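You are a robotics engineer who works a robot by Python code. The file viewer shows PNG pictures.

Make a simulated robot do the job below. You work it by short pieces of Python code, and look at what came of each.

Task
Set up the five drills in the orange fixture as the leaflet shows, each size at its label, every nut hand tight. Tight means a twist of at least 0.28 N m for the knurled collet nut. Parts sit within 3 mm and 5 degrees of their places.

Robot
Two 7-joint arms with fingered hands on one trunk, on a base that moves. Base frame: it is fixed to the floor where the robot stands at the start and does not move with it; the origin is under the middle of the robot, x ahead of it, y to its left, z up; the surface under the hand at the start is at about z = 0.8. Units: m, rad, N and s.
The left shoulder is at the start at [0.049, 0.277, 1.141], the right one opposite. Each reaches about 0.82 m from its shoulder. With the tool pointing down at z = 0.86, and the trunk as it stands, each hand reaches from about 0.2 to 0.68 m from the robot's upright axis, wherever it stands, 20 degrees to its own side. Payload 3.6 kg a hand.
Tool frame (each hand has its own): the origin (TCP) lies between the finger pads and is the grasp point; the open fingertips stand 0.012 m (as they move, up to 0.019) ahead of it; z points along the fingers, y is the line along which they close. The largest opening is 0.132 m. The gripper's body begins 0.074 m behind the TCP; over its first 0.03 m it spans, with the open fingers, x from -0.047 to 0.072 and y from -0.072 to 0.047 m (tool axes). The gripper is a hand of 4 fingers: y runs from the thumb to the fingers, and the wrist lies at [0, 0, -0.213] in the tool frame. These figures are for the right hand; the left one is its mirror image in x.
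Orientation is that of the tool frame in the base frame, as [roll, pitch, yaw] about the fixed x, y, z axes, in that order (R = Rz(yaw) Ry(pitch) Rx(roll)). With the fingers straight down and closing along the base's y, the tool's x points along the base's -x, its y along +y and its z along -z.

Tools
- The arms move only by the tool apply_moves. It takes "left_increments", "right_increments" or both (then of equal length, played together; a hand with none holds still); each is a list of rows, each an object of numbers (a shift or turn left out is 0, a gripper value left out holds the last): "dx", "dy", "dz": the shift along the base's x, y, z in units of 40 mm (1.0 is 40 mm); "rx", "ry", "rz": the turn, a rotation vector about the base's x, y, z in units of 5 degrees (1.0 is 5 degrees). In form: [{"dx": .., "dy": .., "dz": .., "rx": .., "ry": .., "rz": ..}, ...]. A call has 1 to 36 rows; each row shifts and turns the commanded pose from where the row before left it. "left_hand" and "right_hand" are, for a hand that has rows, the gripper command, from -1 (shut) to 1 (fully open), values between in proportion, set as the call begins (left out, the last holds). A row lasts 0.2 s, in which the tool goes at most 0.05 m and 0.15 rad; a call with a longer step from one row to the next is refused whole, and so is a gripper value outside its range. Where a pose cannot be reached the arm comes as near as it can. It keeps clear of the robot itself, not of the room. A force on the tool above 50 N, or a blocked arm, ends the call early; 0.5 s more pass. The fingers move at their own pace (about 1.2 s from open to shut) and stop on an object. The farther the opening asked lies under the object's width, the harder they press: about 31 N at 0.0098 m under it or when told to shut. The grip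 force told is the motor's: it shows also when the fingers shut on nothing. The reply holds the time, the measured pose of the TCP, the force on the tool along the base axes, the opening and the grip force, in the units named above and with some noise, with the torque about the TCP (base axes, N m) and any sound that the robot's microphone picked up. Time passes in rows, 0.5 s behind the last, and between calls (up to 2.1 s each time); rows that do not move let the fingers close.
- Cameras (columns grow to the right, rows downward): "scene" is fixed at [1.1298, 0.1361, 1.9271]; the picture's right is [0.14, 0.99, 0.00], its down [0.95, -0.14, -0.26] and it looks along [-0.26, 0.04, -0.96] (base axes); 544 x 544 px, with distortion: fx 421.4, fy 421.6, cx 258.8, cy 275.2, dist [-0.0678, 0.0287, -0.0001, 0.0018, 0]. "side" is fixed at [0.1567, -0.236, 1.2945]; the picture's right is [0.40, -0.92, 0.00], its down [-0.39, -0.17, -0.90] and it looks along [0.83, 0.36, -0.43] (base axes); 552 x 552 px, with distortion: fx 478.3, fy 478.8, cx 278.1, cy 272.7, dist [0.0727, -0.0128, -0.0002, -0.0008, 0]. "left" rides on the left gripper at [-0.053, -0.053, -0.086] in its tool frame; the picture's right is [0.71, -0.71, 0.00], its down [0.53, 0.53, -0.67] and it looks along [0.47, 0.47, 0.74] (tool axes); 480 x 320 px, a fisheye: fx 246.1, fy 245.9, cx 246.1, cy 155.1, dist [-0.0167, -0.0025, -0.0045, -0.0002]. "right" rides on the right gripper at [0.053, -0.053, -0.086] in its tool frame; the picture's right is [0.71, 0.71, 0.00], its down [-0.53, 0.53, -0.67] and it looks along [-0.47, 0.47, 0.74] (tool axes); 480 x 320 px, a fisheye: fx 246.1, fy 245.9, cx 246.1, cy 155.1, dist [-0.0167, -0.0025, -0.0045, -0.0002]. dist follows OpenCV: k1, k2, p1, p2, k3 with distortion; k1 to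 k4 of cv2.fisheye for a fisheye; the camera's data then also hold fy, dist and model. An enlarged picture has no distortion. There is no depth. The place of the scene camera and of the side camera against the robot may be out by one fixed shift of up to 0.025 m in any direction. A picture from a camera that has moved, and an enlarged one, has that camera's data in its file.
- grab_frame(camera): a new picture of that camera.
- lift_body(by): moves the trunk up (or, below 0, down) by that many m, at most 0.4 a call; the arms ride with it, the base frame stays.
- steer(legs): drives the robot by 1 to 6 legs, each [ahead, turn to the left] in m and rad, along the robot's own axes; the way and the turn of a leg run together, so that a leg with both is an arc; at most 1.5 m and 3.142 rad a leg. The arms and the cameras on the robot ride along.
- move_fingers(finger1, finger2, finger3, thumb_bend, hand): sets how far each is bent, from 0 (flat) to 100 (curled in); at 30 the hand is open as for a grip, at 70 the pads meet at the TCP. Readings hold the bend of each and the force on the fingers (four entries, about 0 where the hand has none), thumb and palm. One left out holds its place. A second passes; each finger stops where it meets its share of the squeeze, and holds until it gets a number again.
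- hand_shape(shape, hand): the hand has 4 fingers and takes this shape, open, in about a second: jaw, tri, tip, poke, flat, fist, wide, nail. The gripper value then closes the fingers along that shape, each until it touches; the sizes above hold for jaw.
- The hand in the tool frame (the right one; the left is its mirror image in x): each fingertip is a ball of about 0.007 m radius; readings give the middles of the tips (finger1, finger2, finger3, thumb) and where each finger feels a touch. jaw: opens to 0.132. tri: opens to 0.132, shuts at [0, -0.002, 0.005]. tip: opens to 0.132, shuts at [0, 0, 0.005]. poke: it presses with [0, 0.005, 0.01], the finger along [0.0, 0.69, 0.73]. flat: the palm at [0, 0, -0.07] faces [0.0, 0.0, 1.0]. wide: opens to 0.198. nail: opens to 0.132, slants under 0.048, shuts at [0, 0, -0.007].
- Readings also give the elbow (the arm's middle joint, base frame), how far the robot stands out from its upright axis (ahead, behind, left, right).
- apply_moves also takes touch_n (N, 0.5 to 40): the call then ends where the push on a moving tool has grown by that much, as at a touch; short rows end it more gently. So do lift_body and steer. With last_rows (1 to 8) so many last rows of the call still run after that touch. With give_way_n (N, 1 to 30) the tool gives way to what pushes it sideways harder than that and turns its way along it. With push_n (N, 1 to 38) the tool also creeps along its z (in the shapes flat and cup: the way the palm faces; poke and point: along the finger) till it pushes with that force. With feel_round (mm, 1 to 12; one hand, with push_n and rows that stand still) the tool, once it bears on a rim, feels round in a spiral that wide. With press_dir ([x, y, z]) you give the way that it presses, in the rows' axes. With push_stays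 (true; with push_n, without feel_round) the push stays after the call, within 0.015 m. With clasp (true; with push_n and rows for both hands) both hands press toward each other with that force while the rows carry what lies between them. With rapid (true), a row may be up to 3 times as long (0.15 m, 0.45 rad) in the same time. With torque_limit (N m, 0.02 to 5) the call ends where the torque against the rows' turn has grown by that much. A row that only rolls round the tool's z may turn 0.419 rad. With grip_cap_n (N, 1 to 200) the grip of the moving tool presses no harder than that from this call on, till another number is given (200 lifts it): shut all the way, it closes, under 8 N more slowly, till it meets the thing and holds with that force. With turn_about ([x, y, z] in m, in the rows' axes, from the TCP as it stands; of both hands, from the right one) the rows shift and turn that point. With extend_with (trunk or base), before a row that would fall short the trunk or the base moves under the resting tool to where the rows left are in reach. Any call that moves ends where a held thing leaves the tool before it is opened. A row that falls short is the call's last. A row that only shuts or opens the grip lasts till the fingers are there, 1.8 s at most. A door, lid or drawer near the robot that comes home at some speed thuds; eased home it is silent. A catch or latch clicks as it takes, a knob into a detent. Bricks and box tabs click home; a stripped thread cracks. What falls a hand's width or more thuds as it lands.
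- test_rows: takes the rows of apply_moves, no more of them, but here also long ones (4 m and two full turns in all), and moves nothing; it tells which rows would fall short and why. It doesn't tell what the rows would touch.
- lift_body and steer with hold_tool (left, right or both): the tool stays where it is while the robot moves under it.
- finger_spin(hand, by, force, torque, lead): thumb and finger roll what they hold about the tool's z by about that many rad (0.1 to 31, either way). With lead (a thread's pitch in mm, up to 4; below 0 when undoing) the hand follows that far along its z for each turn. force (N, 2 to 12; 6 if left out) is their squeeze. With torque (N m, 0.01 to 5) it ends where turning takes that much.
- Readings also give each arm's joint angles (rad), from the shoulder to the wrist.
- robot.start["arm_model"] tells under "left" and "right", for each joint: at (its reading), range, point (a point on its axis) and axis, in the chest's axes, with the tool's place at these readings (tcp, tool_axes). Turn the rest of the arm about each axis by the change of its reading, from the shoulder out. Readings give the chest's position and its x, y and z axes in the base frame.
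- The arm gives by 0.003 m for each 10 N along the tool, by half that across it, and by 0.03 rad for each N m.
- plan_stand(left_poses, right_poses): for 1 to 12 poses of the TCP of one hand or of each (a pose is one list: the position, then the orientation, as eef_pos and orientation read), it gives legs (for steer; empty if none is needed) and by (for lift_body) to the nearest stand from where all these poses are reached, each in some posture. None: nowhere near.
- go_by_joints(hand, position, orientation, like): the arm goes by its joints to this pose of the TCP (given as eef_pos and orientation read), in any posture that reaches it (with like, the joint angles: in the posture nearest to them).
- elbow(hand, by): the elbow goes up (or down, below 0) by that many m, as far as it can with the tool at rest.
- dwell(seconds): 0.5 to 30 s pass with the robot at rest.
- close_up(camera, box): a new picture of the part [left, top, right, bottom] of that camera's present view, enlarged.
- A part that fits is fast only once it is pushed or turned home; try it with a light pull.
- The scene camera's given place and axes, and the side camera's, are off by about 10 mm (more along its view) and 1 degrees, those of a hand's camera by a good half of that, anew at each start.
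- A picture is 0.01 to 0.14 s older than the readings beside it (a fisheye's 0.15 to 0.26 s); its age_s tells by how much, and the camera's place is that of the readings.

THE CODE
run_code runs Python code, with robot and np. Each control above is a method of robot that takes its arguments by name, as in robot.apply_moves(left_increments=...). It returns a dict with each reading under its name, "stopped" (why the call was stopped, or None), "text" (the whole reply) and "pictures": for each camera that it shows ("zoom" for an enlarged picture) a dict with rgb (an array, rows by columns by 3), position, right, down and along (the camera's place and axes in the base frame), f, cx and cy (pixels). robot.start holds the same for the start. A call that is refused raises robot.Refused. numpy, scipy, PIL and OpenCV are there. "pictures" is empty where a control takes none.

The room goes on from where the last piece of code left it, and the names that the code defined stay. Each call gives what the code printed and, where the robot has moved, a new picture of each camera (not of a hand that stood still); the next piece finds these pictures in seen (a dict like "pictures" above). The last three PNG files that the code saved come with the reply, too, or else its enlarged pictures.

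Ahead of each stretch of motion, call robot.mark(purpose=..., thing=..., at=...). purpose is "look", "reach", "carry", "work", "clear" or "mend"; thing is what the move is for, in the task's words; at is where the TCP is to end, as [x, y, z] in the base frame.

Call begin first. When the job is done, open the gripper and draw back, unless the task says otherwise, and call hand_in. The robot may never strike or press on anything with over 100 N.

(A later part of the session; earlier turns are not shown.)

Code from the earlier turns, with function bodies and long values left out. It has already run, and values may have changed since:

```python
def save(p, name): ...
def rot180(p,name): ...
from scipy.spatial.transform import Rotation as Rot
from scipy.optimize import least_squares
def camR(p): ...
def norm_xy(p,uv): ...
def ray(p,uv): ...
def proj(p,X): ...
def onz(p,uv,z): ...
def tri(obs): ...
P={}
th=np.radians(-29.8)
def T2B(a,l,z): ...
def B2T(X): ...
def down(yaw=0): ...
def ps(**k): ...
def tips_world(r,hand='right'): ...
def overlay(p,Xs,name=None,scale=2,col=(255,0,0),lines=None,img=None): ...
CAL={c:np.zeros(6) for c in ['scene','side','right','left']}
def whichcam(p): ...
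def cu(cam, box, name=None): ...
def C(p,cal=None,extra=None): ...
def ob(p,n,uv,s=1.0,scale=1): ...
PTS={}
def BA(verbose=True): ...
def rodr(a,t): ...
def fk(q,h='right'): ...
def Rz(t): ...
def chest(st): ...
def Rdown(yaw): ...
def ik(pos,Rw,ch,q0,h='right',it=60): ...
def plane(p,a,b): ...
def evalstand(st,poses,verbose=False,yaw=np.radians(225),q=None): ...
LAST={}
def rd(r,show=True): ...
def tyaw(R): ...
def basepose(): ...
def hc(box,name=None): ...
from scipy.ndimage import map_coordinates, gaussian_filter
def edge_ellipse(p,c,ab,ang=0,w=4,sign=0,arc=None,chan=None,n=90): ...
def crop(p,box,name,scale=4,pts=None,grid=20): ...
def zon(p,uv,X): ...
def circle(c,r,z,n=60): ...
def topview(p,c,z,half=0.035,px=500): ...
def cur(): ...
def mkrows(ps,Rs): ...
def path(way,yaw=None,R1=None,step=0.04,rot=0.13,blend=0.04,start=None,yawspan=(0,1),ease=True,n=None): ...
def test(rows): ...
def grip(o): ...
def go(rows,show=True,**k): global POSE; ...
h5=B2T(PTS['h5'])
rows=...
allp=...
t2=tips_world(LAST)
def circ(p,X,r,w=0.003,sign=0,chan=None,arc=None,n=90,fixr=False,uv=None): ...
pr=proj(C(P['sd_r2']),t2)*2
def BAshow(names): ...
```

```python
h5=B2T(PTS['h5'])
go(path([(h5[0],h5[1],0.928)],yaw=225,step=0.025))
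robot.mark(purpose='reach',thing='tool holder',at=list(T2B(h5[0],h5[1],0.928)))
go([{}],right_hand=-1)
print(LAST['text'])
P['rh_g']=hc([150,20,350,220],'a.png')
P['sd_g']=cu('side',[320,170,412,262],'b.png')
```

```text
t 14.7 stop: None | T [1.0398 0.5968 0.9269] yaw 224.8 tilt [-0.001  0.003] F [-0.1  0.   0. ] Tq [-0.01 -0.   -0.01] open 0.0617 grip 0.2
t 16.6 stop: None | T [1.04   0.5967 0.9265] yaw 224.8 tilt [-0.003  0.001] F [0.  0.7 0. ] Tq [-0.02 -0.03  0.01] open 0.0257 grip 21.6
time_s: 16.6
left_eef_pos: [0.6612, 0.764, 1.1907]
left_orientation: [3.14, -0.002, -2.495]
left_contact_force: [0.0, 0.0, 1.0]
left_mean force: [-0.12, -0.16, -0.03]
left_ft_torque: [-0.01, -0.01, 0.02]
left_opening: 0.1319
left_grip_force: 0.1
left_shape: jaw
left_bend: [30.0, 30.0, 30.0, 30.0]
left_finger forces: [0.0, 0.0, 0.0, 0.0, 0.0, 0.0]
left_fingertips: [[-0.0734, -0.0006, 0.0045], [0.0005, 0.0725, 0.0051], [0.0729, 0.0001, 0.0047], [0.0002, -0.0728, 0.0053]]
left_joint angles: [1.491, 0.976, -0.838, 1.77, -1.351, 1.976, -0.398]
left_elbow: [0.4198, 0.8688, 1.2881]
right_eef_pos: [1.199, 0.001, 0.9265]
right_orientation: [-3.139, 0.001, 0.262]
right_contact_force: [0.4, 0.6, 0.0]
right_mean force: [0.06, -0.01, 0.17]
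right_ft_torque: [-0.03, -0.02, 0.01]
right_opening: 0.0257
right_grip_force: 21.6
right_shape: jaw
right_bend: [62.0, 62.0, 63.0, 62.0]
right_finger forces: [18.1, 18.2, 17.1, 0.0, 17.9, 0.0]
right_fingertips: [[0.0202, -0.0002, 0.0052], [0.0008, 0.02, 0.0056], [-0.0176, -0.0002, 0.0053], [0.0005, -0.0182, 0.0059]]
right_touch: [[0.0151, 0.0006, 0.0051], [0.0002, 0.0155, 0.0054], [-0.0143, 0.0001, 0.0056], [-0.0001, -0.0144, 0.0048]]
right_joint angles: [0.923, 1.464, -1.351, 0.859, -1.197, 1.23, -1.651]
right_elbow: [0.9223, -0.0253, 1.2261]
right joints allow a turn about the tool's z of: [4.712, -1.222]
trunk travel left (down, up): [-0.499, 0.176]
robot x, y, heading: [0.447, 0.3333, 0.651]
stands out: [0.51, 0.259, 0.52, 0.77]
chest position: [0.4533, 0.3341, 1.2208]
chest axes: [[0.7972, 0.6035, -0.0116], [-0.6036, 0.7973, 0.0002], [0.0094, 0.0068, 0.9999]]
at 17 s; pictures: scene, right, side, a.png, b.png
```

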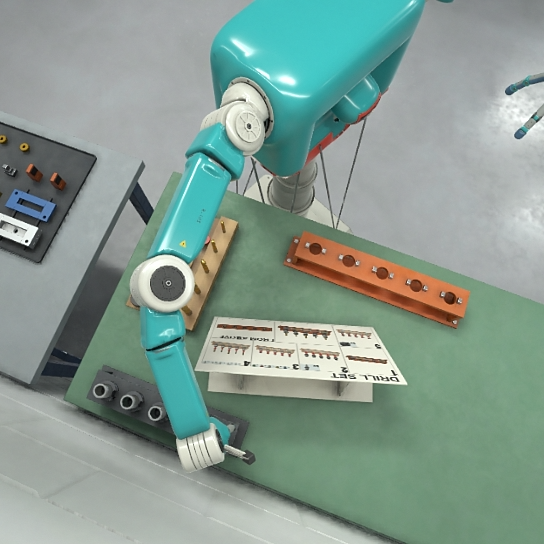

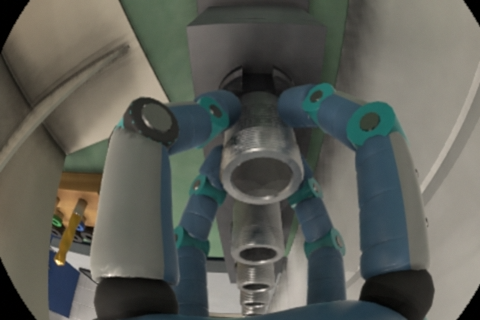

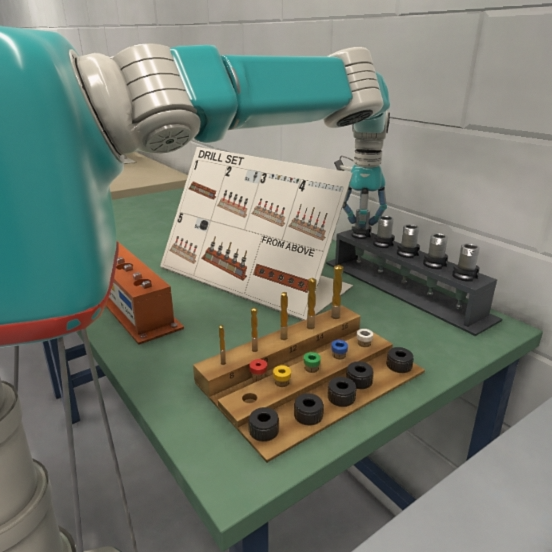

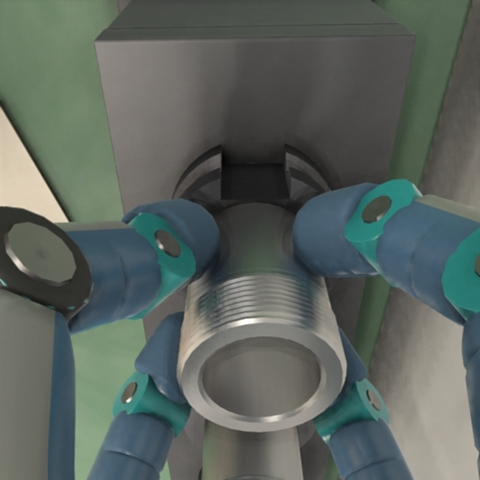

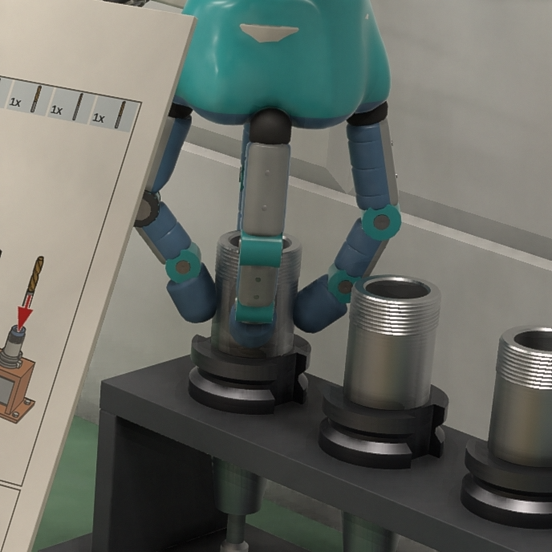

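```python
P['rh_g2']=hc([200,190,320,320])
u,X,r,px=circ(P['rh_g'],PTS['h5'],0.0113,0.0025,1,uv=(259,378));print(u,B2T(X),r,len(px));ob(P['rh_g'],'h5',u,2.0);REFH=u.copy()
for n in ['h4']:
    u,X,r,px=circ(P['rh_g2'],PTS[n],0.0112,0.003,1);print(u,B2T(X),r,len(px));ob(P['rh_g2'],n,u,2.0)
def inhand():
    t=np.array(LAST['right_fingertips']);return np.array([(t[0,0]+t[2,0])/2,(t[1,1]+t[3,1])/2,0])
p,R=cur();print('holder by fingers',B2T(p+R@inhand()))
BAshow(['h1','h2','h3','h4','h5','T1','T2','T3','T4','T5'])
def rowpts(rows,start=None):
    p=(start or cur())[0].copy();o=[p.copy()]
    for r in rows: p=p+0.04*np.array([r.get('dx',0),r.get('dy',0),r.get('dz',0)]);o.append(p.copy())
    return np.array([B2T(x) for x in o])
g=np.linspace(0,1,40)
LEAF=np.array([(1-s)*((1-t)*np.array([0.778,0.474,0.805])+t*np.array([0.655,0.88,0.805]))+s*((1-t)*np.array([0.924,0.522,1.068])+t*np.array([0.797,0.922,1.068])) for s in g for t in g])
def leafclear(rows,hang=0.0,start=None):
    o=rowpts(rows,start);o=np.vstack([o,(o[1:]+o[:-1])/2]);m=9
    for x in o:
        for dz,rad in [(-hang,0.01),(-hang/2,0.02),(0,0.05),(0.04,0.06),(0.09,0.095),(0.2,0.06)]:
            m=min(m,np.linalg.norm(LEAF-(x+[0,0,dz]),axis=1).min()-rad)
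    return round(m,3)
T1=B2T(PTS['T1']);c=B2T(p)
lift=path([(c[0],c[1],0.96)],step=0.012,n=3)
st=(T2B(c[0],c[1],0.96),Rdown(np.radians(tyaw(R))))
rows=lift+path([(c[0],c[1],1.10),(0.98,0.63,1.225),(0.80,0.79,1.225),(T1[0],T1[1],1.12),(T1[0],T1[1],1.025)],yaw=223.9,start=st,blend=0.06)
test(rows);print(leafclear(rows,0.112))
```

```text
[260.7046 379.2781] [1.0396 0.5995 0.948 ] 0.010700192685104854 81
[221.6167 206.4571] [1.0409 0.5296 0.9474] 0.011352274319003514 41
holder by fingers [1.0415 0.597  0.9265]
{'scene': array([-0.0282, -0.0055,  0.0158,  0.0014,  0.0054, -0.0002]), 'side': array([ 0.0106,  0.0049, -0.004 , -0.0049, -0.0021, -0.0024]), 'right': array([-0.0048,  0.0008,  0.0089, -0.0064,  0.0025, -0.0118])}
h1 [1.0464 0.3238 0.9464]
h2 [1.0451 0.3919 0.9466]
h3 [1.0438 0.4599 0.9468]
h4 [1.0422 0.5279 0.9474]
h5 [1.0409 0.5957 0.9471]
T1 [0.5305 1.0219 0.8873]
T2 [0.531  0.9319 0.8876]
T3 [0.5313 0.8425 0.8868]
T4 [0.5316 0.7519 0.8872]
T5 [0.5321 0.662  0.8875]
29 rows: every row is in reach
right fingertips at the last pose, as now bent (base frame): [[0.987, 0.627, 1.021], [0.972, 0.602, 1.021], [0.95, 0.617, 1.021], [0.963, 0.639, 1.021]]
0.035
at 17 s; pictures: scene, side, 072_zoom.png
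```

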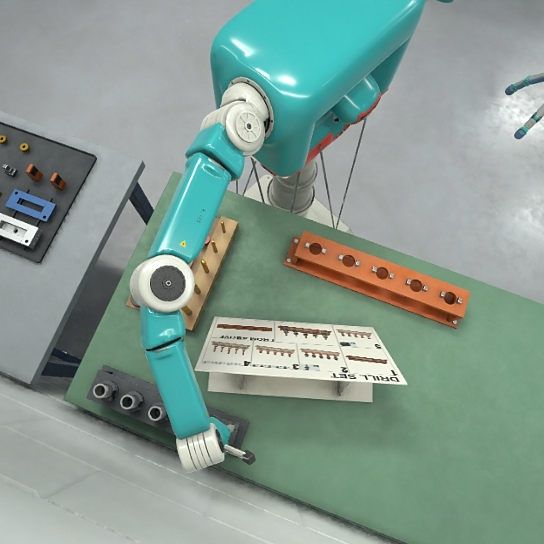

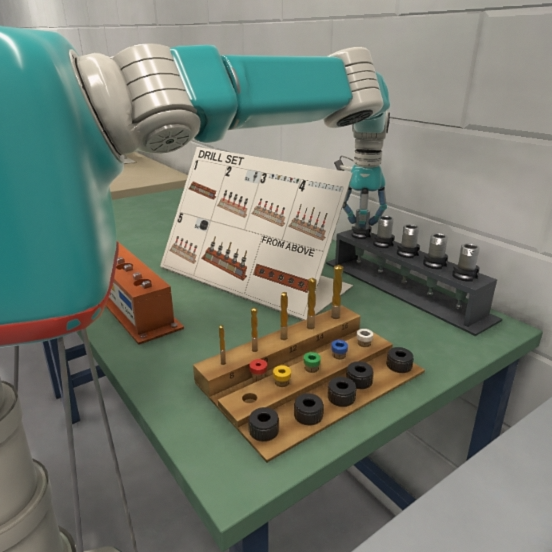

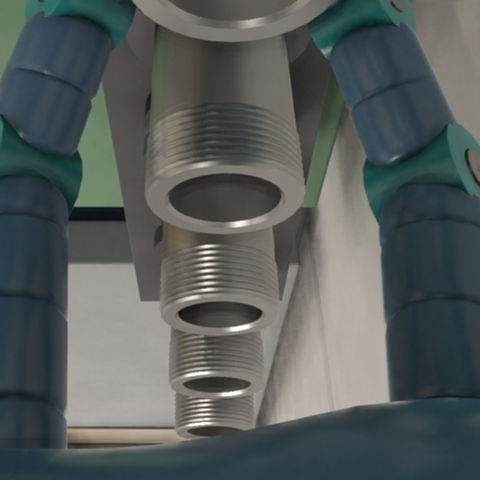

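```python
robot.mark(purpose='carry',thing='tool holder to T1',at=list(T2B(T1[0],T1[1],0.927)))
go(rows);print(LAST['right_fingertips'],LAST['right_joint angles'])
P['rh_t1']=hc([160,0,350,190],'a.png')
P['sc_t1']=cu('scene',[405,235,505,335],'b.png')
```

```text
t 22.9 stop: None | T [0.5303 1.0192 1.027 ] yaw 224.3 tilt [-0.002 -0.001] F [-0.2 -0.2 -5.3] Tq [-0.02  0.03  0.02] open 0.025 grip 30.7
[[0.0196, 0.0002, 0.0051], [0.0008, 0.02, 0.0056], [-0.0167, 0.0003, 0.0044], [-0.0002, -0.017, 0.0038]] [1.6, 0.344, -1.372, 0.794, -1.477, 1.52, -0.419]
at 23 s; pictures: scene, right, side, a.png, b.png
```

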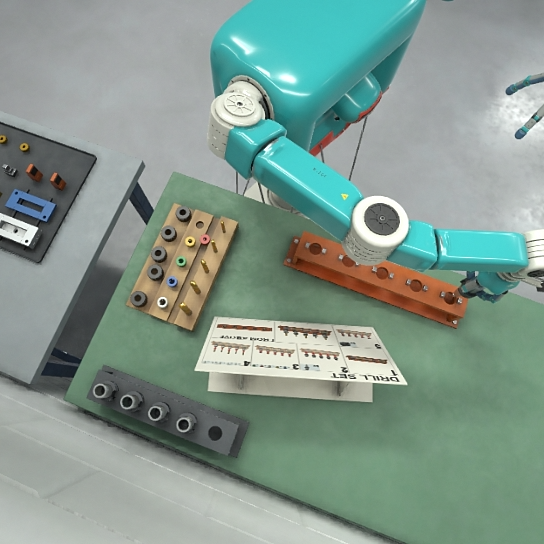

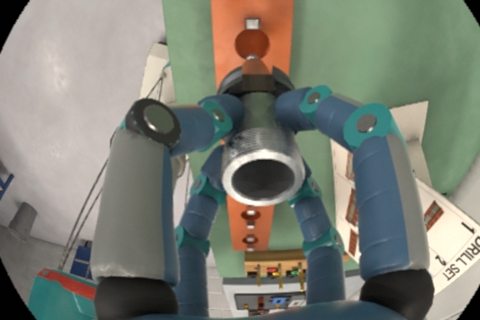

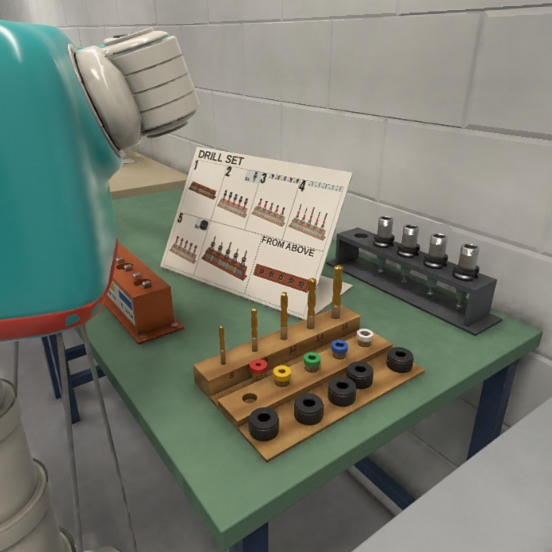

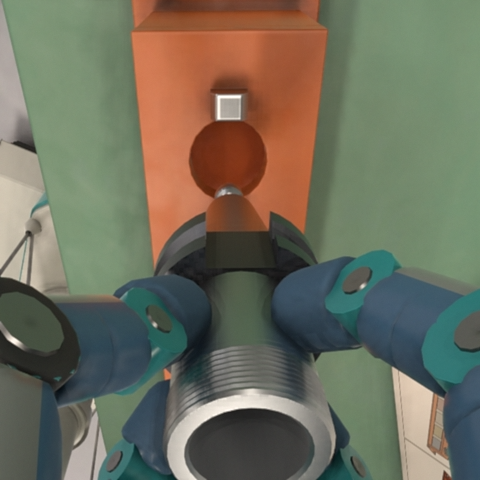

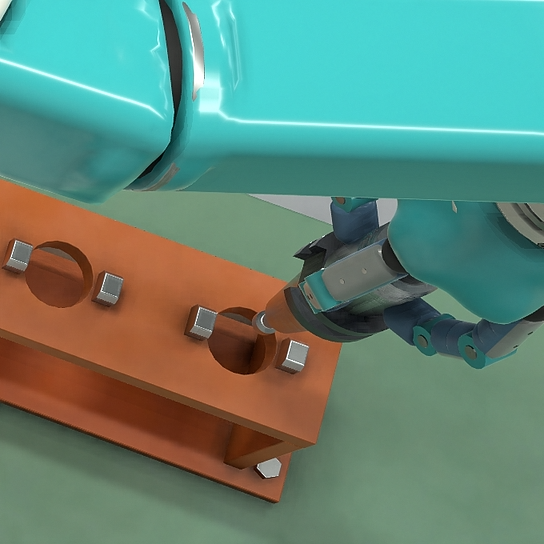

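```python
u,X,r,px=circ(P['rh_t1'],PTS['T1'],0.0162,0.004,1,chan=(1,0,-1));print(u,B2T(X),r,len(px));ob(P['rh_t1'],'T1',u,0.8)
for n in ['T1','T2']:
    u,X,r,px=circ(P['sc_t1'],PTS[n],0.0162,0.003,1,chan=(1,0,-1));print(u,B2T(X),r,len(px));ob(P['sc_t1'],n,u,0.8)
P['rh_t1b']=hc([215,195,305,285],'a.png')
ob(P['rh_t1'],'k1p',(230,107),1);ob(P['sc_t1'],'k1p',(296,354),1);ob(P['sc_t1'],'k1m',(204,321),1);ob(P['sc_t1'],'k2p',(111,287),1);ob(P['sc_t1'],'k2m',(18,253),1)
ob(P['rh_t1'],'c3',(133,31),1);ob(P['rh_t1'],'c4',(327,30),1);ob(P['sc_t1'],'c4',(316,443),1)
for n in ['T3','T4']:
    u,X,r,px=circ(P['rh_t1b'],PTS[n],0.0162,0.004,1,chan=(1,0,-1));print(n,u,B2T(X),r,len(px))
BAshow(['T1','T2','T3','T4','T5','k1p','k1m','c3','c4','h4'])
print('stud',B2T(tri([(C(P['rh_t1']),(229,197)),(C(P['sc_t1']),(264,321))])[0]))
p,R=cur();print('holder by fingers',B2T(p+R@inhand()))
u,X,r,px=circ(P['rh_t1'],p+[0,0,0.0205],0.0113,0.0025,1,uv=(250,448));print(u,B2T(X),r,len(px))
q=C(P['rh_t1']);print([B2T(onz(q,uv,p[2]-0.0195)) for uv in [(206,266),(276,266)]])
```

```text
[227.4367 160.7518] [0.5305 1.0221 0.8873] 0.015958988349090212 66
[241.2289 340.1491] [0.5305 1.0222 0.8873] 0.016399989058155814 57
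[ 58.0856 273.5705] [0.531  0.9321 0.8876] 0.0163883861481802 59
Traceback (most recent call last):
  File "code25", line 8, in <module>
    u,X,r,px=circ(P['rh_t1b'],PTS[n],0.0162,0.004,1,chan=(1,0,-1));print(n,u,B2T(X),r,len(px))
             ~~~~^^^^^^^^^^^^^^^^^^^^^^^^^^^^^^^^^^^^^^^^^^^^^^^^^
  File "code21", line 16, in circ
    s=least_squares(f,[*c,r],loss='cauchy',f_scale=0.15,x_scale=0.001);c=s.x[:2];r=r if fixr else s.x[2];w=max(0.0008,w*0.5)
  File "code21", line 15, in <lambda>
    f=lambda x:(np.linalg.norm(pts-x[:2],axis=1)-(r if fixr else x[2]))*1000
                               ~~~^~~~~~
ValueError: operands could not be broadcast together with shapes (0,) (2,)
at 23 s; pictures: a.png
```

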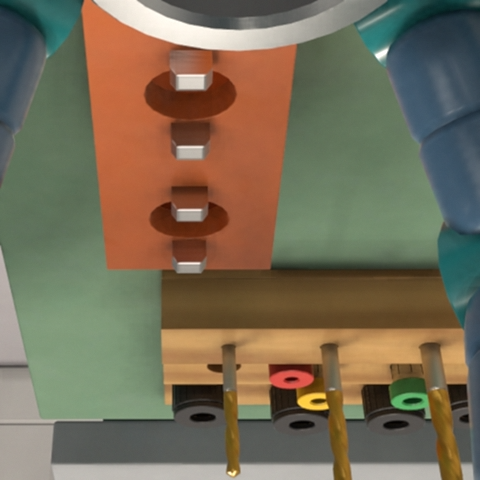

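```python
for n in ['T4','T5']:
    u,X,r,px=circ(P['rh_t1b'],PTS[n],0.0162,0.003,1,chan=(1,0,-1));print(n,u,B2T(X),r,len(px));ob(P['rh_t1b'],n,u,1.5)
ob(P['rh_t1b'],'c1',(106,268),1.5);ob(P['rh_t1b'],'c2',(271,269),1.5);ob(P['rh_t1b'],'red',(291,380),1.5);ob(P['rh_t1b'],'nut1',(198,417),1.5);ob(P['rh_t1b'],'d8',(233,474),2)
BAshow(['T1','T2','T3','T4','T5','k1p','k1m','c3','c4','h4'])
print('stud',B2T(tri([(C(P['rh_t1']),(229,197)),(C(P['sc_t1']),(264,321))])[0]))
p,R=cur();print('holder by fingers',B2T(p+R@inhand()))
u,X,r,px=circ(P['rh_t1'],p+[0,0,0.0205],0.0113,0.0025,1,uv=(250,448));print(u,B2T(X),r,len(px))
q=C(P['rh_t1']);print([B2T(onz(q,uv,p[2]-0.0195)) for uv in [(206,266),(276,266)]])
```

```text
T4 [188.8211 102.6233] [0.532  0.7524 0.8872] 0.01715895064947214 29
T5 [183.7981 229.0713] [0.531  0.6618 0.8875] 0.016862078231325593 35
{'scene': array([-0.0265, -0.0069,  0.0164,  0.0001,  0.0036, -0.0004]), 'side': array([ 0.0106,  0.005 , -0.0038, -0.0048, -0.0021, -0.0035]), 'right': array([-0.005 ,  0.0006,  0.0079, -0.0075,  0.0024, -0.011 ])}
T1 [0.5304 1.0219 0.8863]
T2 [0.5311 0.9315 0.8874]
T3 [0.5314 0.8419 0.8866]
T4 [0.5318 0.7513 0.8877]
T5 [0.5315 0.6611 0.8883]
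k1p [0.5309 1.0439 0.896 ]
k1m [0.5307 1.0002 0.8937]
c3 [0.4955 1.066  0.8869]
c4 [0.5655 1.0664 0.8875]
h4 [1.042  0.5279 0.9477]
stud [0.53   1.0183 0.9178]
holder by fingers [0.5324 1.0192 1.027 ]
[248.7415 454.9181] [0.5321 1.0194 1.0475] 0.011803829887430653 61
[array([0.5238, 1.0363, 1.0075]), array([0.5392, 1.0363, 1.0075])]
at 23 s; pictures: none, as the robot has not moved
```

```python
tx,ty=0.5303-0.0010,1.0192+0.0028
go(path([(tx,ty,1.005),(tx,ty,0.945)],step=0.022,blend=0.01))
p,R=cur();c=B2T(p)
go(path([(c[0],c[1],0.922)],n=6),touch_n=7)
P['rh_s1']=hc([190,20,330,160],'a.png')
P['sc_s1']=cu('scene',[405,245,497,337],'b.png')
```

```text
t 24.6 stop: None | T [0.5302 1.0239 0.9418] yaw 224.3 tilt [-0.003  0.   ] F [-0.7 -0.  -5.7] Tq [-0.01  0.05 -0.02] open 0.025 grip 31.6
t 26.3 stop: None | T [0.5284 1.0233 0.9261] yaw 224.4 tilt [0.006 0.001] F [ 1.4 -1.8 -0.4] Tq [-0.01 -0.02  0.02] open 0.0249 grip 31.2
at 26 s; pictures: scene, right, side, a.png, b.png
```

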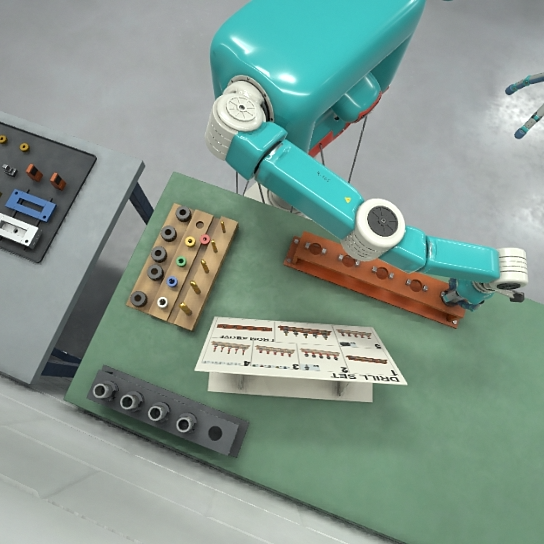

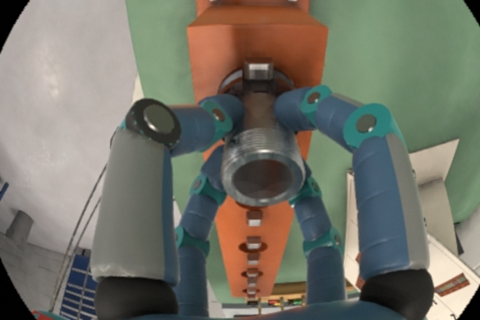

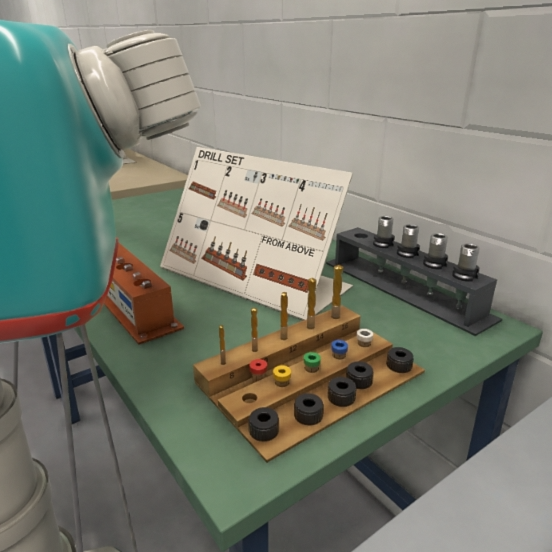

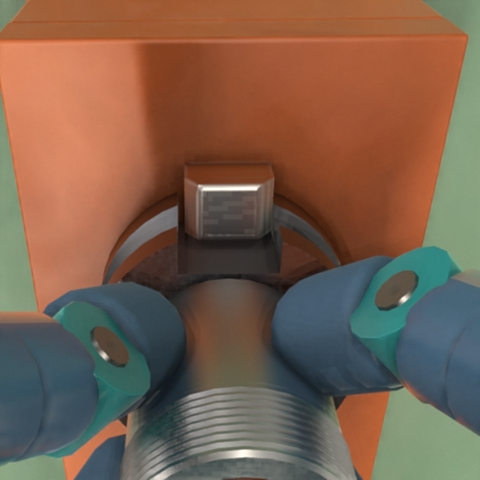

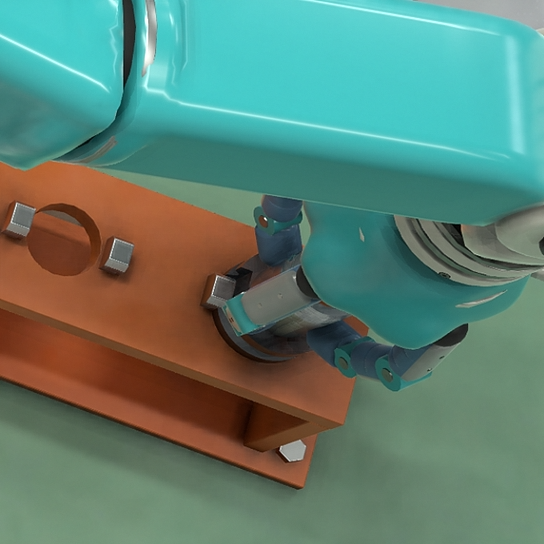

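```python
def release(o,thing):
    c=B2T(cur()[0]);robot.mark(purpose='clear',thing=thing,at=list(T2B(c[0],c[1],c[2]+0.06)))
    go([{}],right_hand=grip(o))
def to_holder(n):
    h=B2T(PTS[n]);c=B2T(cur()[0])
    mid=np.array([0.86,0.5*(c[1]+h[1])-0.06]) ; mid[1]=max(mid[1],0.62)
    rows=path([(c[0],c[1],1.04),(0.76,mid[1]+0.09,1.15),(0.95,mid[1]-0.08,1.15),(h[0],h[1],1.06),(h[0],h[1],0.985)],yaw=225,blend=0.06)
    rows+=path([(h[0],h[1],0.928)],start=(T2B(h[0],h[1],0.985),Rdown(np.radians(225))),step=0.025)
    return rows,h
rows,h=to_holder('h4');test(rows);print(leafclear(rows,0.012))
release(0.062,'tool holder in T1')
rows,h=to_holder('h4')
assert leafclear(rows,0.012)>0.02
robot.mark(purpose='reach',thing='tool holder',at=list(T2B(h[0],h[1],0.928)))
go(rows)
P['sc_s1b']=cu('scene',[405,245,497,337],'b.png')
```

```text
30 rows: every row is in reach
right fingertips at the last pose, as now bent (base frame): [[1.185, -0.056, 0.92], [1.172, -0.08, 0.92], [1.151, -0.065, 0.921], [1.163, -0.044, 0.921]]
0.023
t 28.6 stop: None | T [0.5282 1.0226 0.9265] yaw 224.4 tilt [0.005 0.002] F [ 0.3  0.6 -0.1] Tq [-0.    0.01  0.01] open 0.0621 grip 0.0
t 34.9 stop: None | T [1.0452 0.5276 0.9256] yaw 224.8 tilt [0.003 0.002] F [-0.5 -0.7  0. ] Tq [ 0.03  0.01 -0.01] open 0.0622 grip 0.0
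at 35 s; pictures: scene, right, side, b.png
```

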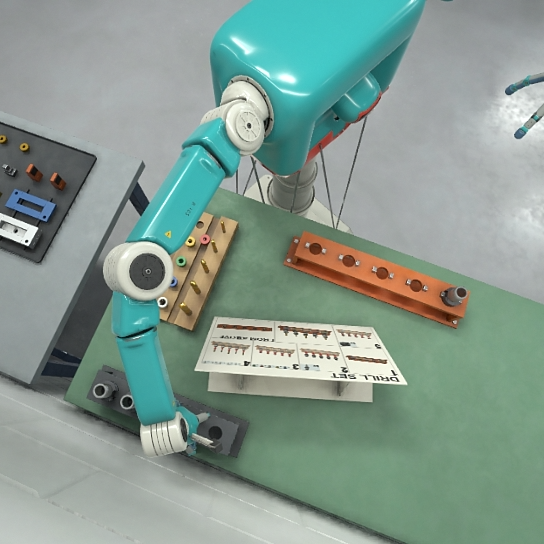

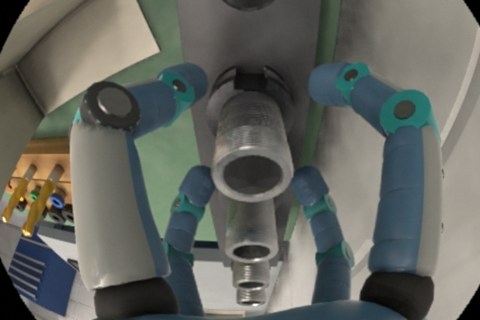

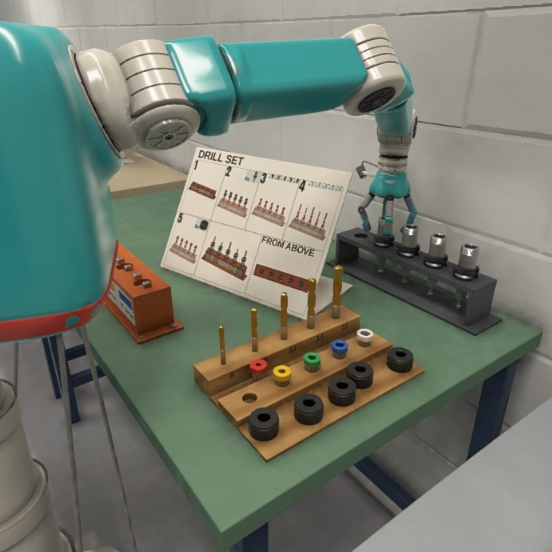

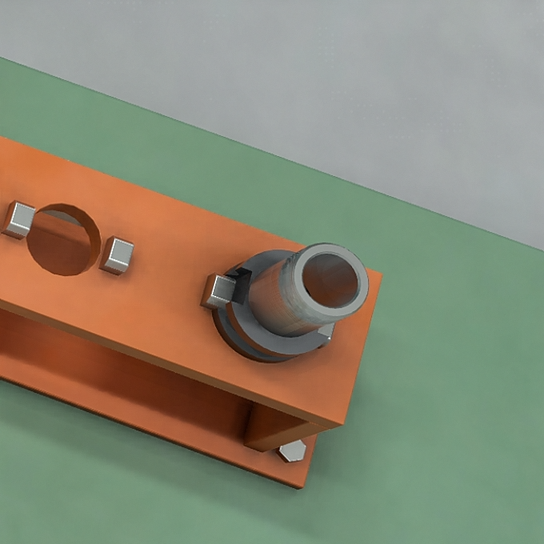

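```python
def grab_holder(h):
    go(path([(h[0],h[1],0.927)],n=1)+[{}]*4,right_hand=-1)
    print(LAST['right_finger forces'],inhand())
    assert 0.022<LAST['right_opening']<0.03
def carry_rows(T,over):
    p,R=cur();c=B2T(p);off=B2T(R@inhand());y=tyaw(R)
    lift=path([(c[0],c[1],0.96)],n=3)
    st=(T2B(c[0],c[1],0.96),Rdown(np.radians(y)))
    return lift+path([(c[0],c[1],1.09)]+over+[(T[0]-off[0],T[1]-off[1],1.12),(T[0]-off[0],T[1]-off[1],1.02)],yaw=y-0.9,start=st,blend=0.06)
grab_holder(h)
T=B2T(PTS['T2']);rows=carry_rows(T,[(0.985,0.58,1.225),(0.80,0.74,1.225)]);test(rows);print(leafclear(rows,0.112))
assert leafclear(rows,0.112)>0.025
robot.mark(purpose='carry',thing='tool holder to T2',at=list(T2B(T[0],T[1],0.927)))
go(rows)
def look_holder(n):
    q=hc([160,0,350,190],'a.png');P['rh_'+n]=q
    u,X,r,px=circ(q,PTS[n],0.0162,0.003,1,chan=(1,0,-1));print('hole',B2T(X),r,len(px))
    p,R=cur();print('holder by fingers',B2T(p+R@inhand()))
    u,X,r,px=circ(q,p+[0,0,0.0205],0.0113,0.003,1);print('top',B2T(X),r,len(px))
look_holder('T2')
```

```text
t 36.4 stop: None | T [1.0416 0.5299 0.9268] yaw 224.8 tilt [-0.002  0.   ] F [1.5 0.  0.4] Tq [ 0.01 -0.02  0.  ] open 0.0261 grip 0.1
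[1.0, 1.6, 0.1, 0.1, 1.4, 0.0] [-0.0009  0.0009  0.    ]
29 rows: every row is in reach
right fingertips at the last pose, as now bent (base frame): [[0.943, 0.55, 1.014], [0.928, 0.523, 1.014], [0.9, 0.539, 1.015], [0.918, 0.563, 1.014]]
0.023
Traceback (most recent call last):
  File "code29", line 12, in <module>
    assert leafclear(rows,0.112)>0.025
           ^^^^^^^^^^^^^^^^^^^^^^^^^^^
AssertionError
at 36 s; pictures: scene, right, side
```

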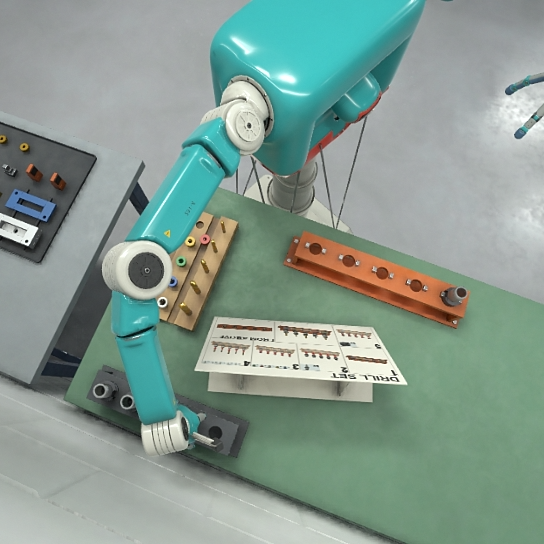

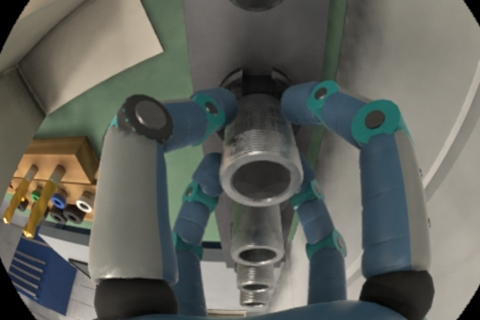

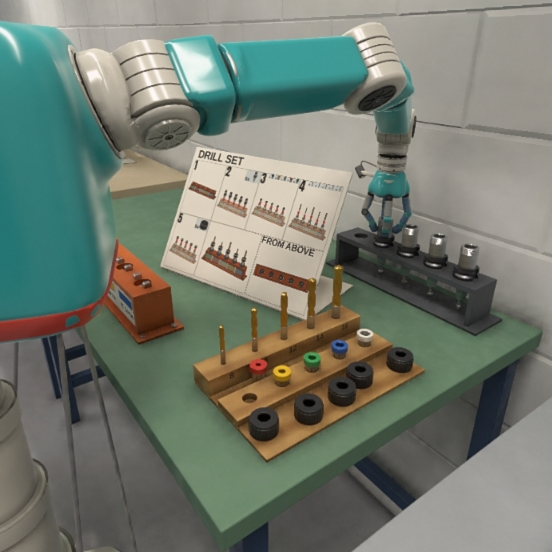

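```python
go([{}]*2);print(LAST['right_finger forces'],inhand());assert LAST['right_grip_force']>15
rows=carry_rows(T,[(1.0,0.57,1.235),(0.80,0.74,1.235)]);test(rows);print(leafclear(rows,0.112))
assert leafclear(rows,0.112)>0.025
robot.mark(purpose='carry',thing='tool holder to T2',at=list(T2B(T[0],T[1],0.927)))
go(rows)
def look_holder(n):
    q=hc([160,0,350,190],'a.png');P['rh_'+n]=q
    u,X,r,px=circ(q,PTS[n],0.0162,0.003,1,chan=(1,0,-1));print('hole',B2T(X),r,len(px))
    p,R=cur();print('holder by fingers',B2T(p+R@inhand()))
    u,X,r,px=circ(q,p+[0,0,0.0205],0.0113,0.003,1);print('top',B2T(X),r,len(px))
look_holder('T2')
```

```text
t 37.3 stop: None | T [1.0417 0.5308 0.926 ] yaw 224.9 tilt [-0.002  0.   ] F [-0.7 -1.  -0.2] Tq [ 0.01 -0.03 -0.01] open 0.0257 grip 21.6
[20.1, 20.1, 18.5, 0.0, 20.1, 0.0] [-0.0001  0.0011  0.    ]
30 rows: every row is in reach
right fingertips at the last pose, as now bent (base frame): [[0.94, 0.549, 1.015], [0.926, 0.525, 1.015], [0.903, 0.54, 1.016], [0.917, 0.561, 1.016]]
0.023
Traceback (most recent call last):
  File "code30", line 3, in <module>
    assert leafclear(rows,0.112)>0.025
           ^^^^^^^^^^^^^^^^^^^^^^^^^^^
AssertionError
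at 37 s; pictures: scene, side
```

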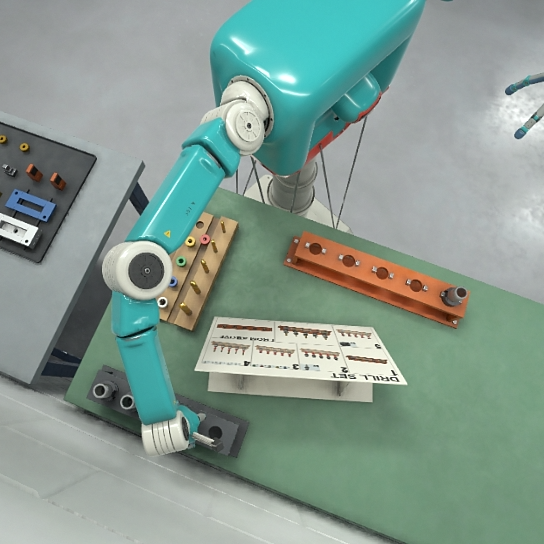

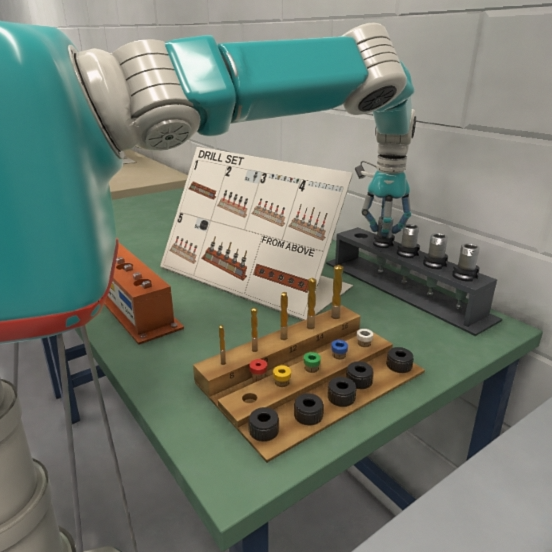

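```python
def leafclear(rows,hang=0.0,start=None):
    p,R=start or cur();p=p.copy();m=9
    for r in rows:
      for k in range(2):
        p=p+0.02*np.array([r.get('dx',0),r.get('dy',0),r.get('dz',0)]);R=Rot.from_rotvec(np.radians(2.5)*np.array([r.get('rx',0),r.get('ry',0),r.get('rz',0)])).as_matrix()@R
        for v,rad in [((0,0,hang),0.01),((0,0,hang/2),0.02),((0,0,0),0.045),((0,0,-0.04),0.06),((0,0,-0.09),0.055),((0.058,-0.058,-0.1),0.03),((0,0,-0.2),0.06)]:
            m=min(m,np.linalg.norm(LEAF-B2T(p+R@np.array(v)),axis=1).min()-rad)
    return round(m,3)
def look_holder(n):
    q=hc([160,0,350,190],'a.png');P['rh_'+n]=q
    u,X,r,px=circ(q,PTS[n],0.0162,0.003,1,chan=(1,0,-1));print('hole',B2T(X),r,len(px))
    p,R=cur();print('holder by fingers',B2T(p+R@inhand()))
    u,X,r,px=circ(q,p+[0,0,0.0205],0.0113,0.003,1);print('top',B2T(X),r,len(px))
rows=carry_rows(T,[(0.985,0.58,1.225),(0.80,0.74,1.225)]);test(rows);print(leafclear(rows,0.112))
assert leafclear(rows,0.112)>0.025
robot.mark(purpose='carry',thing='tool holder to T2',at=list(T2B(T[0],T[1],0.927)))
go(rows);look_holder('T2')
```

```text
29 rows: every row is in reach
right fingertips at the last pose, as now bent (base frame): [[0.939, 0.549, 1.015], [0.926, 0.525, 1.015], [0.902, 0.54, 1.016], [0.917, 0.561, 1.016]]
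0.035
t 43.6 stop: None | T [0.5299 0.9304 1.0199] yaw 223.8 tilt [ 0.001 -0.008] F [-0.1 -0.5 -6.6] Tq [-0.01  0.03  0.02] open 0.0255 grip 31.3
hole [0.5306 0.9335 0.8874] 0.016168168159817607 64
holder by fingers [0.5308 0.9296 1.0199]
top [0.5308 0.927  1.0404] 0.01229883503598452 57
at 44 s; pictures: scene, right, side, a.png
```

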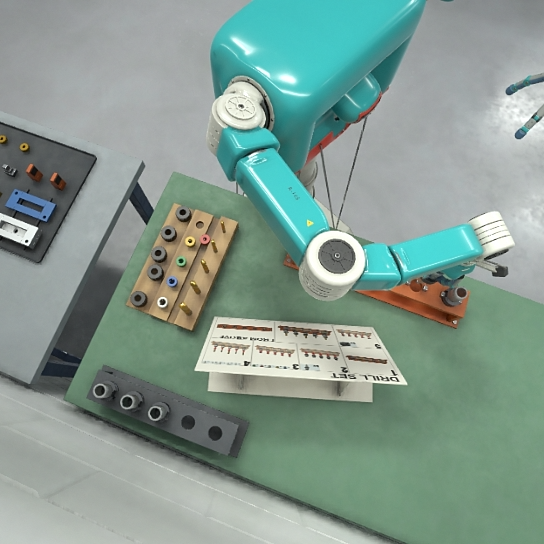

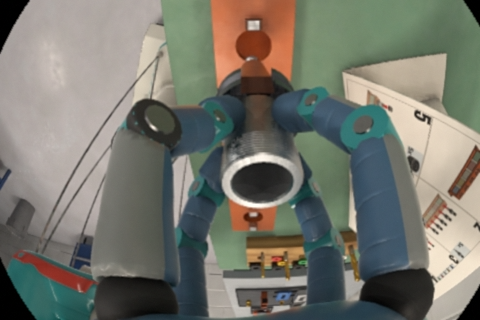

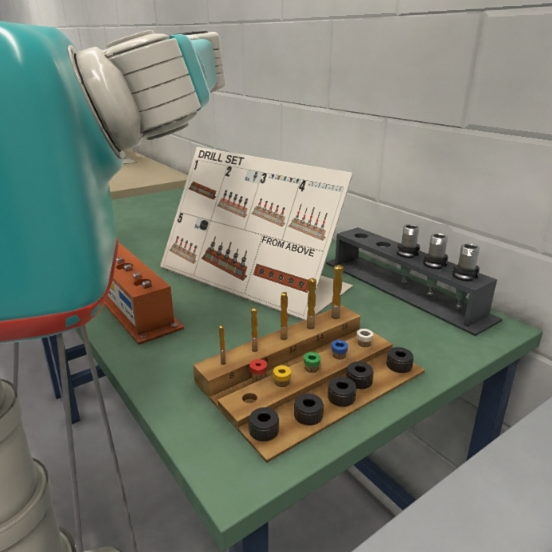

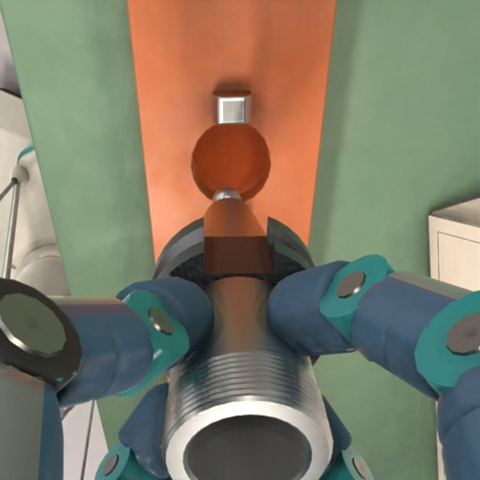

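```python
def seat_holder(n):
    T=B2T(PTS[n]);p,R=cur();off=B2T(R@inhand());tx,ty=T[0]-off[0],T[1]-off[1]
    go(path([(tx,ty,1.0),(tx,ty,0.944)],step=0.022,blend=0.01))
    p,R=cur();c=B2T(p)
    go(path([(0.5*(c[0]+tx),0.5*(c[1]+ty),0.921)],n=6),touch_n=7)
    hc([190,20,330,160],'a.png')
    c=B2T(cur()[0]);print('seated' if c[2]<0.9285 else 'NOT seated')
    return c[2]<0.9285
ok=seat_holder('T2')
```

```text
t 45.3 stop: None | T [0.5292 0.9318 0.9446] yaw 223.8 tilt [0.004 0.003] F [ 0.5 -1.1 -5.3] Tq [ 0.02 -0.02  0.02] open 0.0255 grip 31.1
t 46.7 stop: stopped in row 5 (right hand): the force on the tool changed by as much as was asked; the commanded pose now lies on the row's line, as far along as the tool got | T [0.5296 0.9319 0.9362] yaw 223.7 tilt [0.003 0.007] F [ 0.7  1.4 -3.6] Tq [ 0.03 -0.01 -0.01] open 0.0258 grip 30.8
NOT seated
at 47 s; pictures: scene, right, side, a.png
```

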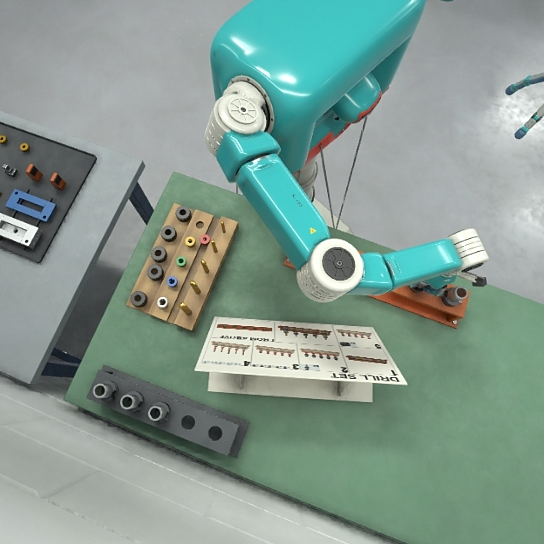

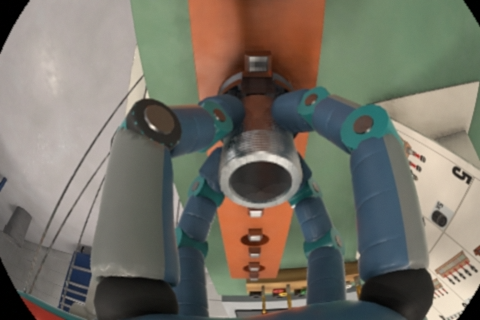

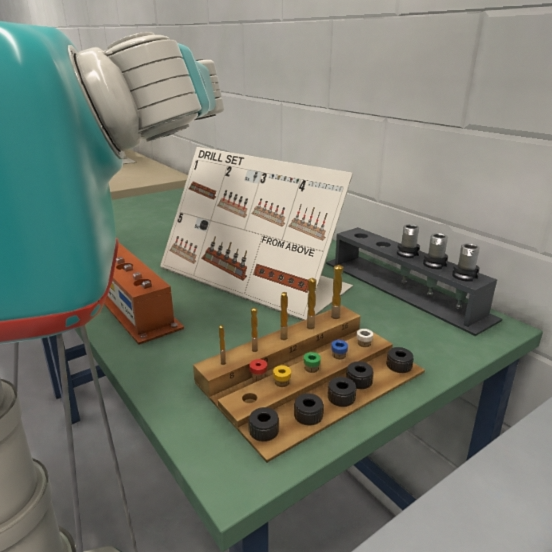

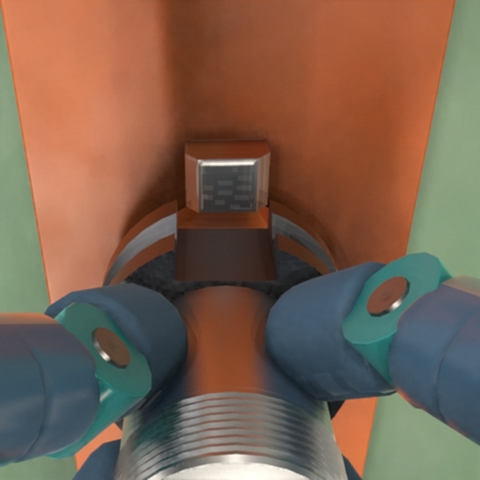

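```python
q=hc([225,45,290,110],'a.png');qq=hc([190,20,330,160]);c=C(qq)
print('key inner',B2T(onz(c,(228,212),0.896)),'key outer',B2T(onz(c,(228,163),0.896)),'slot back bottom',B2T(onz(c,(226,229),0.896)),'slot top back',B2T(onz(c,(226,280),0.9165)))
print('slot sides',B2T(onz(c,(177,203),0.896)),B2T(onz(c,(272,203),0.896)),'key base',B2T(onz(c,(185,142),0.8875)),B2T(onz(c,(270,142),0.8875)))
print(LAST['text'])
```

```text
key inner [0.5309 0.9506 0.896 ] key outer [0.5307 0.9588 0.896 ] slot back bottom [0.5306 0.9476 0.896 ] slot top back [0.5299 0.9486 0.9165]
slot sides [0.5222 0.9523 0.896 ] [0.5383 0.9521 0.896 ] key base [0.5236 0.9594 0.8875] [0.5382 0.9593 0.8875]
time_s: 46.7
left_eef_pos: [0.6619, 0.7647, 1.1909]
left_orientation: [3.14, -0.002, -2.495]
left_contact_force: [-0.3, -0.1, 0.7]
left_ft_torque: [0.03, 0.01, 0.02]
left_opening: 0.1319
left_grip_force: 0.0
left_shape: jaw
left_bend: [30.0, 30.0, 30.0, 30.0]
left_finger forces: [0.1, 0.0, 0.0, 0.0, 0.0, 0.0]
left_fingertips: [[-0.0734, -0.0006, 0.0045], [0.0005, 0.0725, 0.0051], [0.0729, 0.0001, 0.0047], [0.0002, -0.0728, 0.0053]]
left_joint angles: [1.484, 0.976, -0.84, 1.777, -1.356, 1.969, -0.396]
left_elbow: [0.4222, 0.8716, 1.289]
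right_eef_pos: [0.9227, 0.5455, 0.9362]
right_orientation: [-3.139, -0.007, 0.242]
right_contact_force: [1.3, 0.9, -3.6]
right_ft_torque: [0.02, -0.02, -0.01]
right_opening: 0.0258
right_grip_force: 30.8
right_shape: jaw
right_bend: [64.0, 63.0, 64.0, 63.0]
right_finger forces: [29.4, 31.7, 25.9, 0.0, 30.1, 0.0]
right_fingertips: [[0.0184, 0.0002, 0.0049], [0.0, 0.0197, 0.0042], [-0.0181, -0.0003, 0.0043], [-0.0006, -0.0175, 0.0035]]
right_touch: [[0.0147, 0.0001, 0.0056], [-0.0003, 0.0174, 0.0036], [-0.0151, -0.0002, 0.0044], [-0.0004, -0.0143, 0.0044]]
right_joint angles: [1.408, 0.588, -1.433, 1.4, -1.618, 1.358, -0.077]
right_elbow: [0.9361, 0.2631, 1.2114]
right joints allow a turn about the tool's z of: [3.142, -2.793]
trunk travel left (down, up): [-0.501, 0.175]
robot x, y, heading: [0.447, 0.3333, 0.651]
stands out: [0.603, 0.254, 0.521, 0.419]
chest position: [0.453, 0.3339, 1.2239]
chest axes: [[0.7974, 0.6034, -0.0113], [-0.6034, 0.7974, 0.0], [0.009, 0.0068, 0.9999]]
stopped in row 5 (right hand): the force on the tool changed by as much as was asked; the commanded pose now lies on the row's line, as far along as the tool got
at 47 s; pictures: a.png
```

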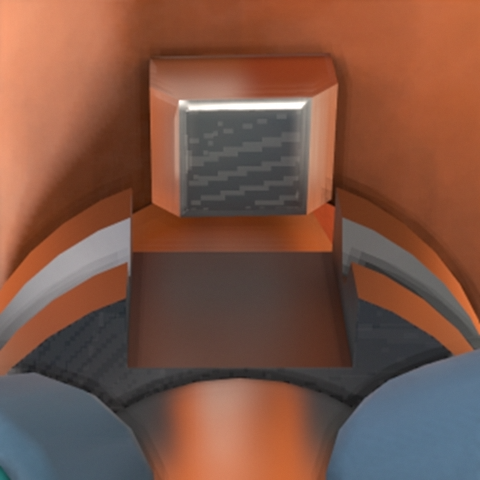

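```python
def nudge(da,dl,dz=0,n=1):
    d=T2B(da,dl,dz)/0.04/n;return [dict(dx=float(d[0]),dy=float(d[1]),dz=float(d[2])) for i in range(n)]
go(nudge(0.0006,0.002,0.0005)+[{}]+nudge(0,0,-0.0125,4),touch_n=8)
q=hc([190,20,330,160],'a.png')
```

```text
t 48.4 stop: None | T [0.5288 0.9348 0.9264] yaw 223.8 tilt [-0.005  0.001] F [ 1.9 -2.  -0.5] Tq [ 0.03 -0.03  0.  ] open 0.0259 grip 30.7
at 48 s; pictures: scene, right, side, a.png
```

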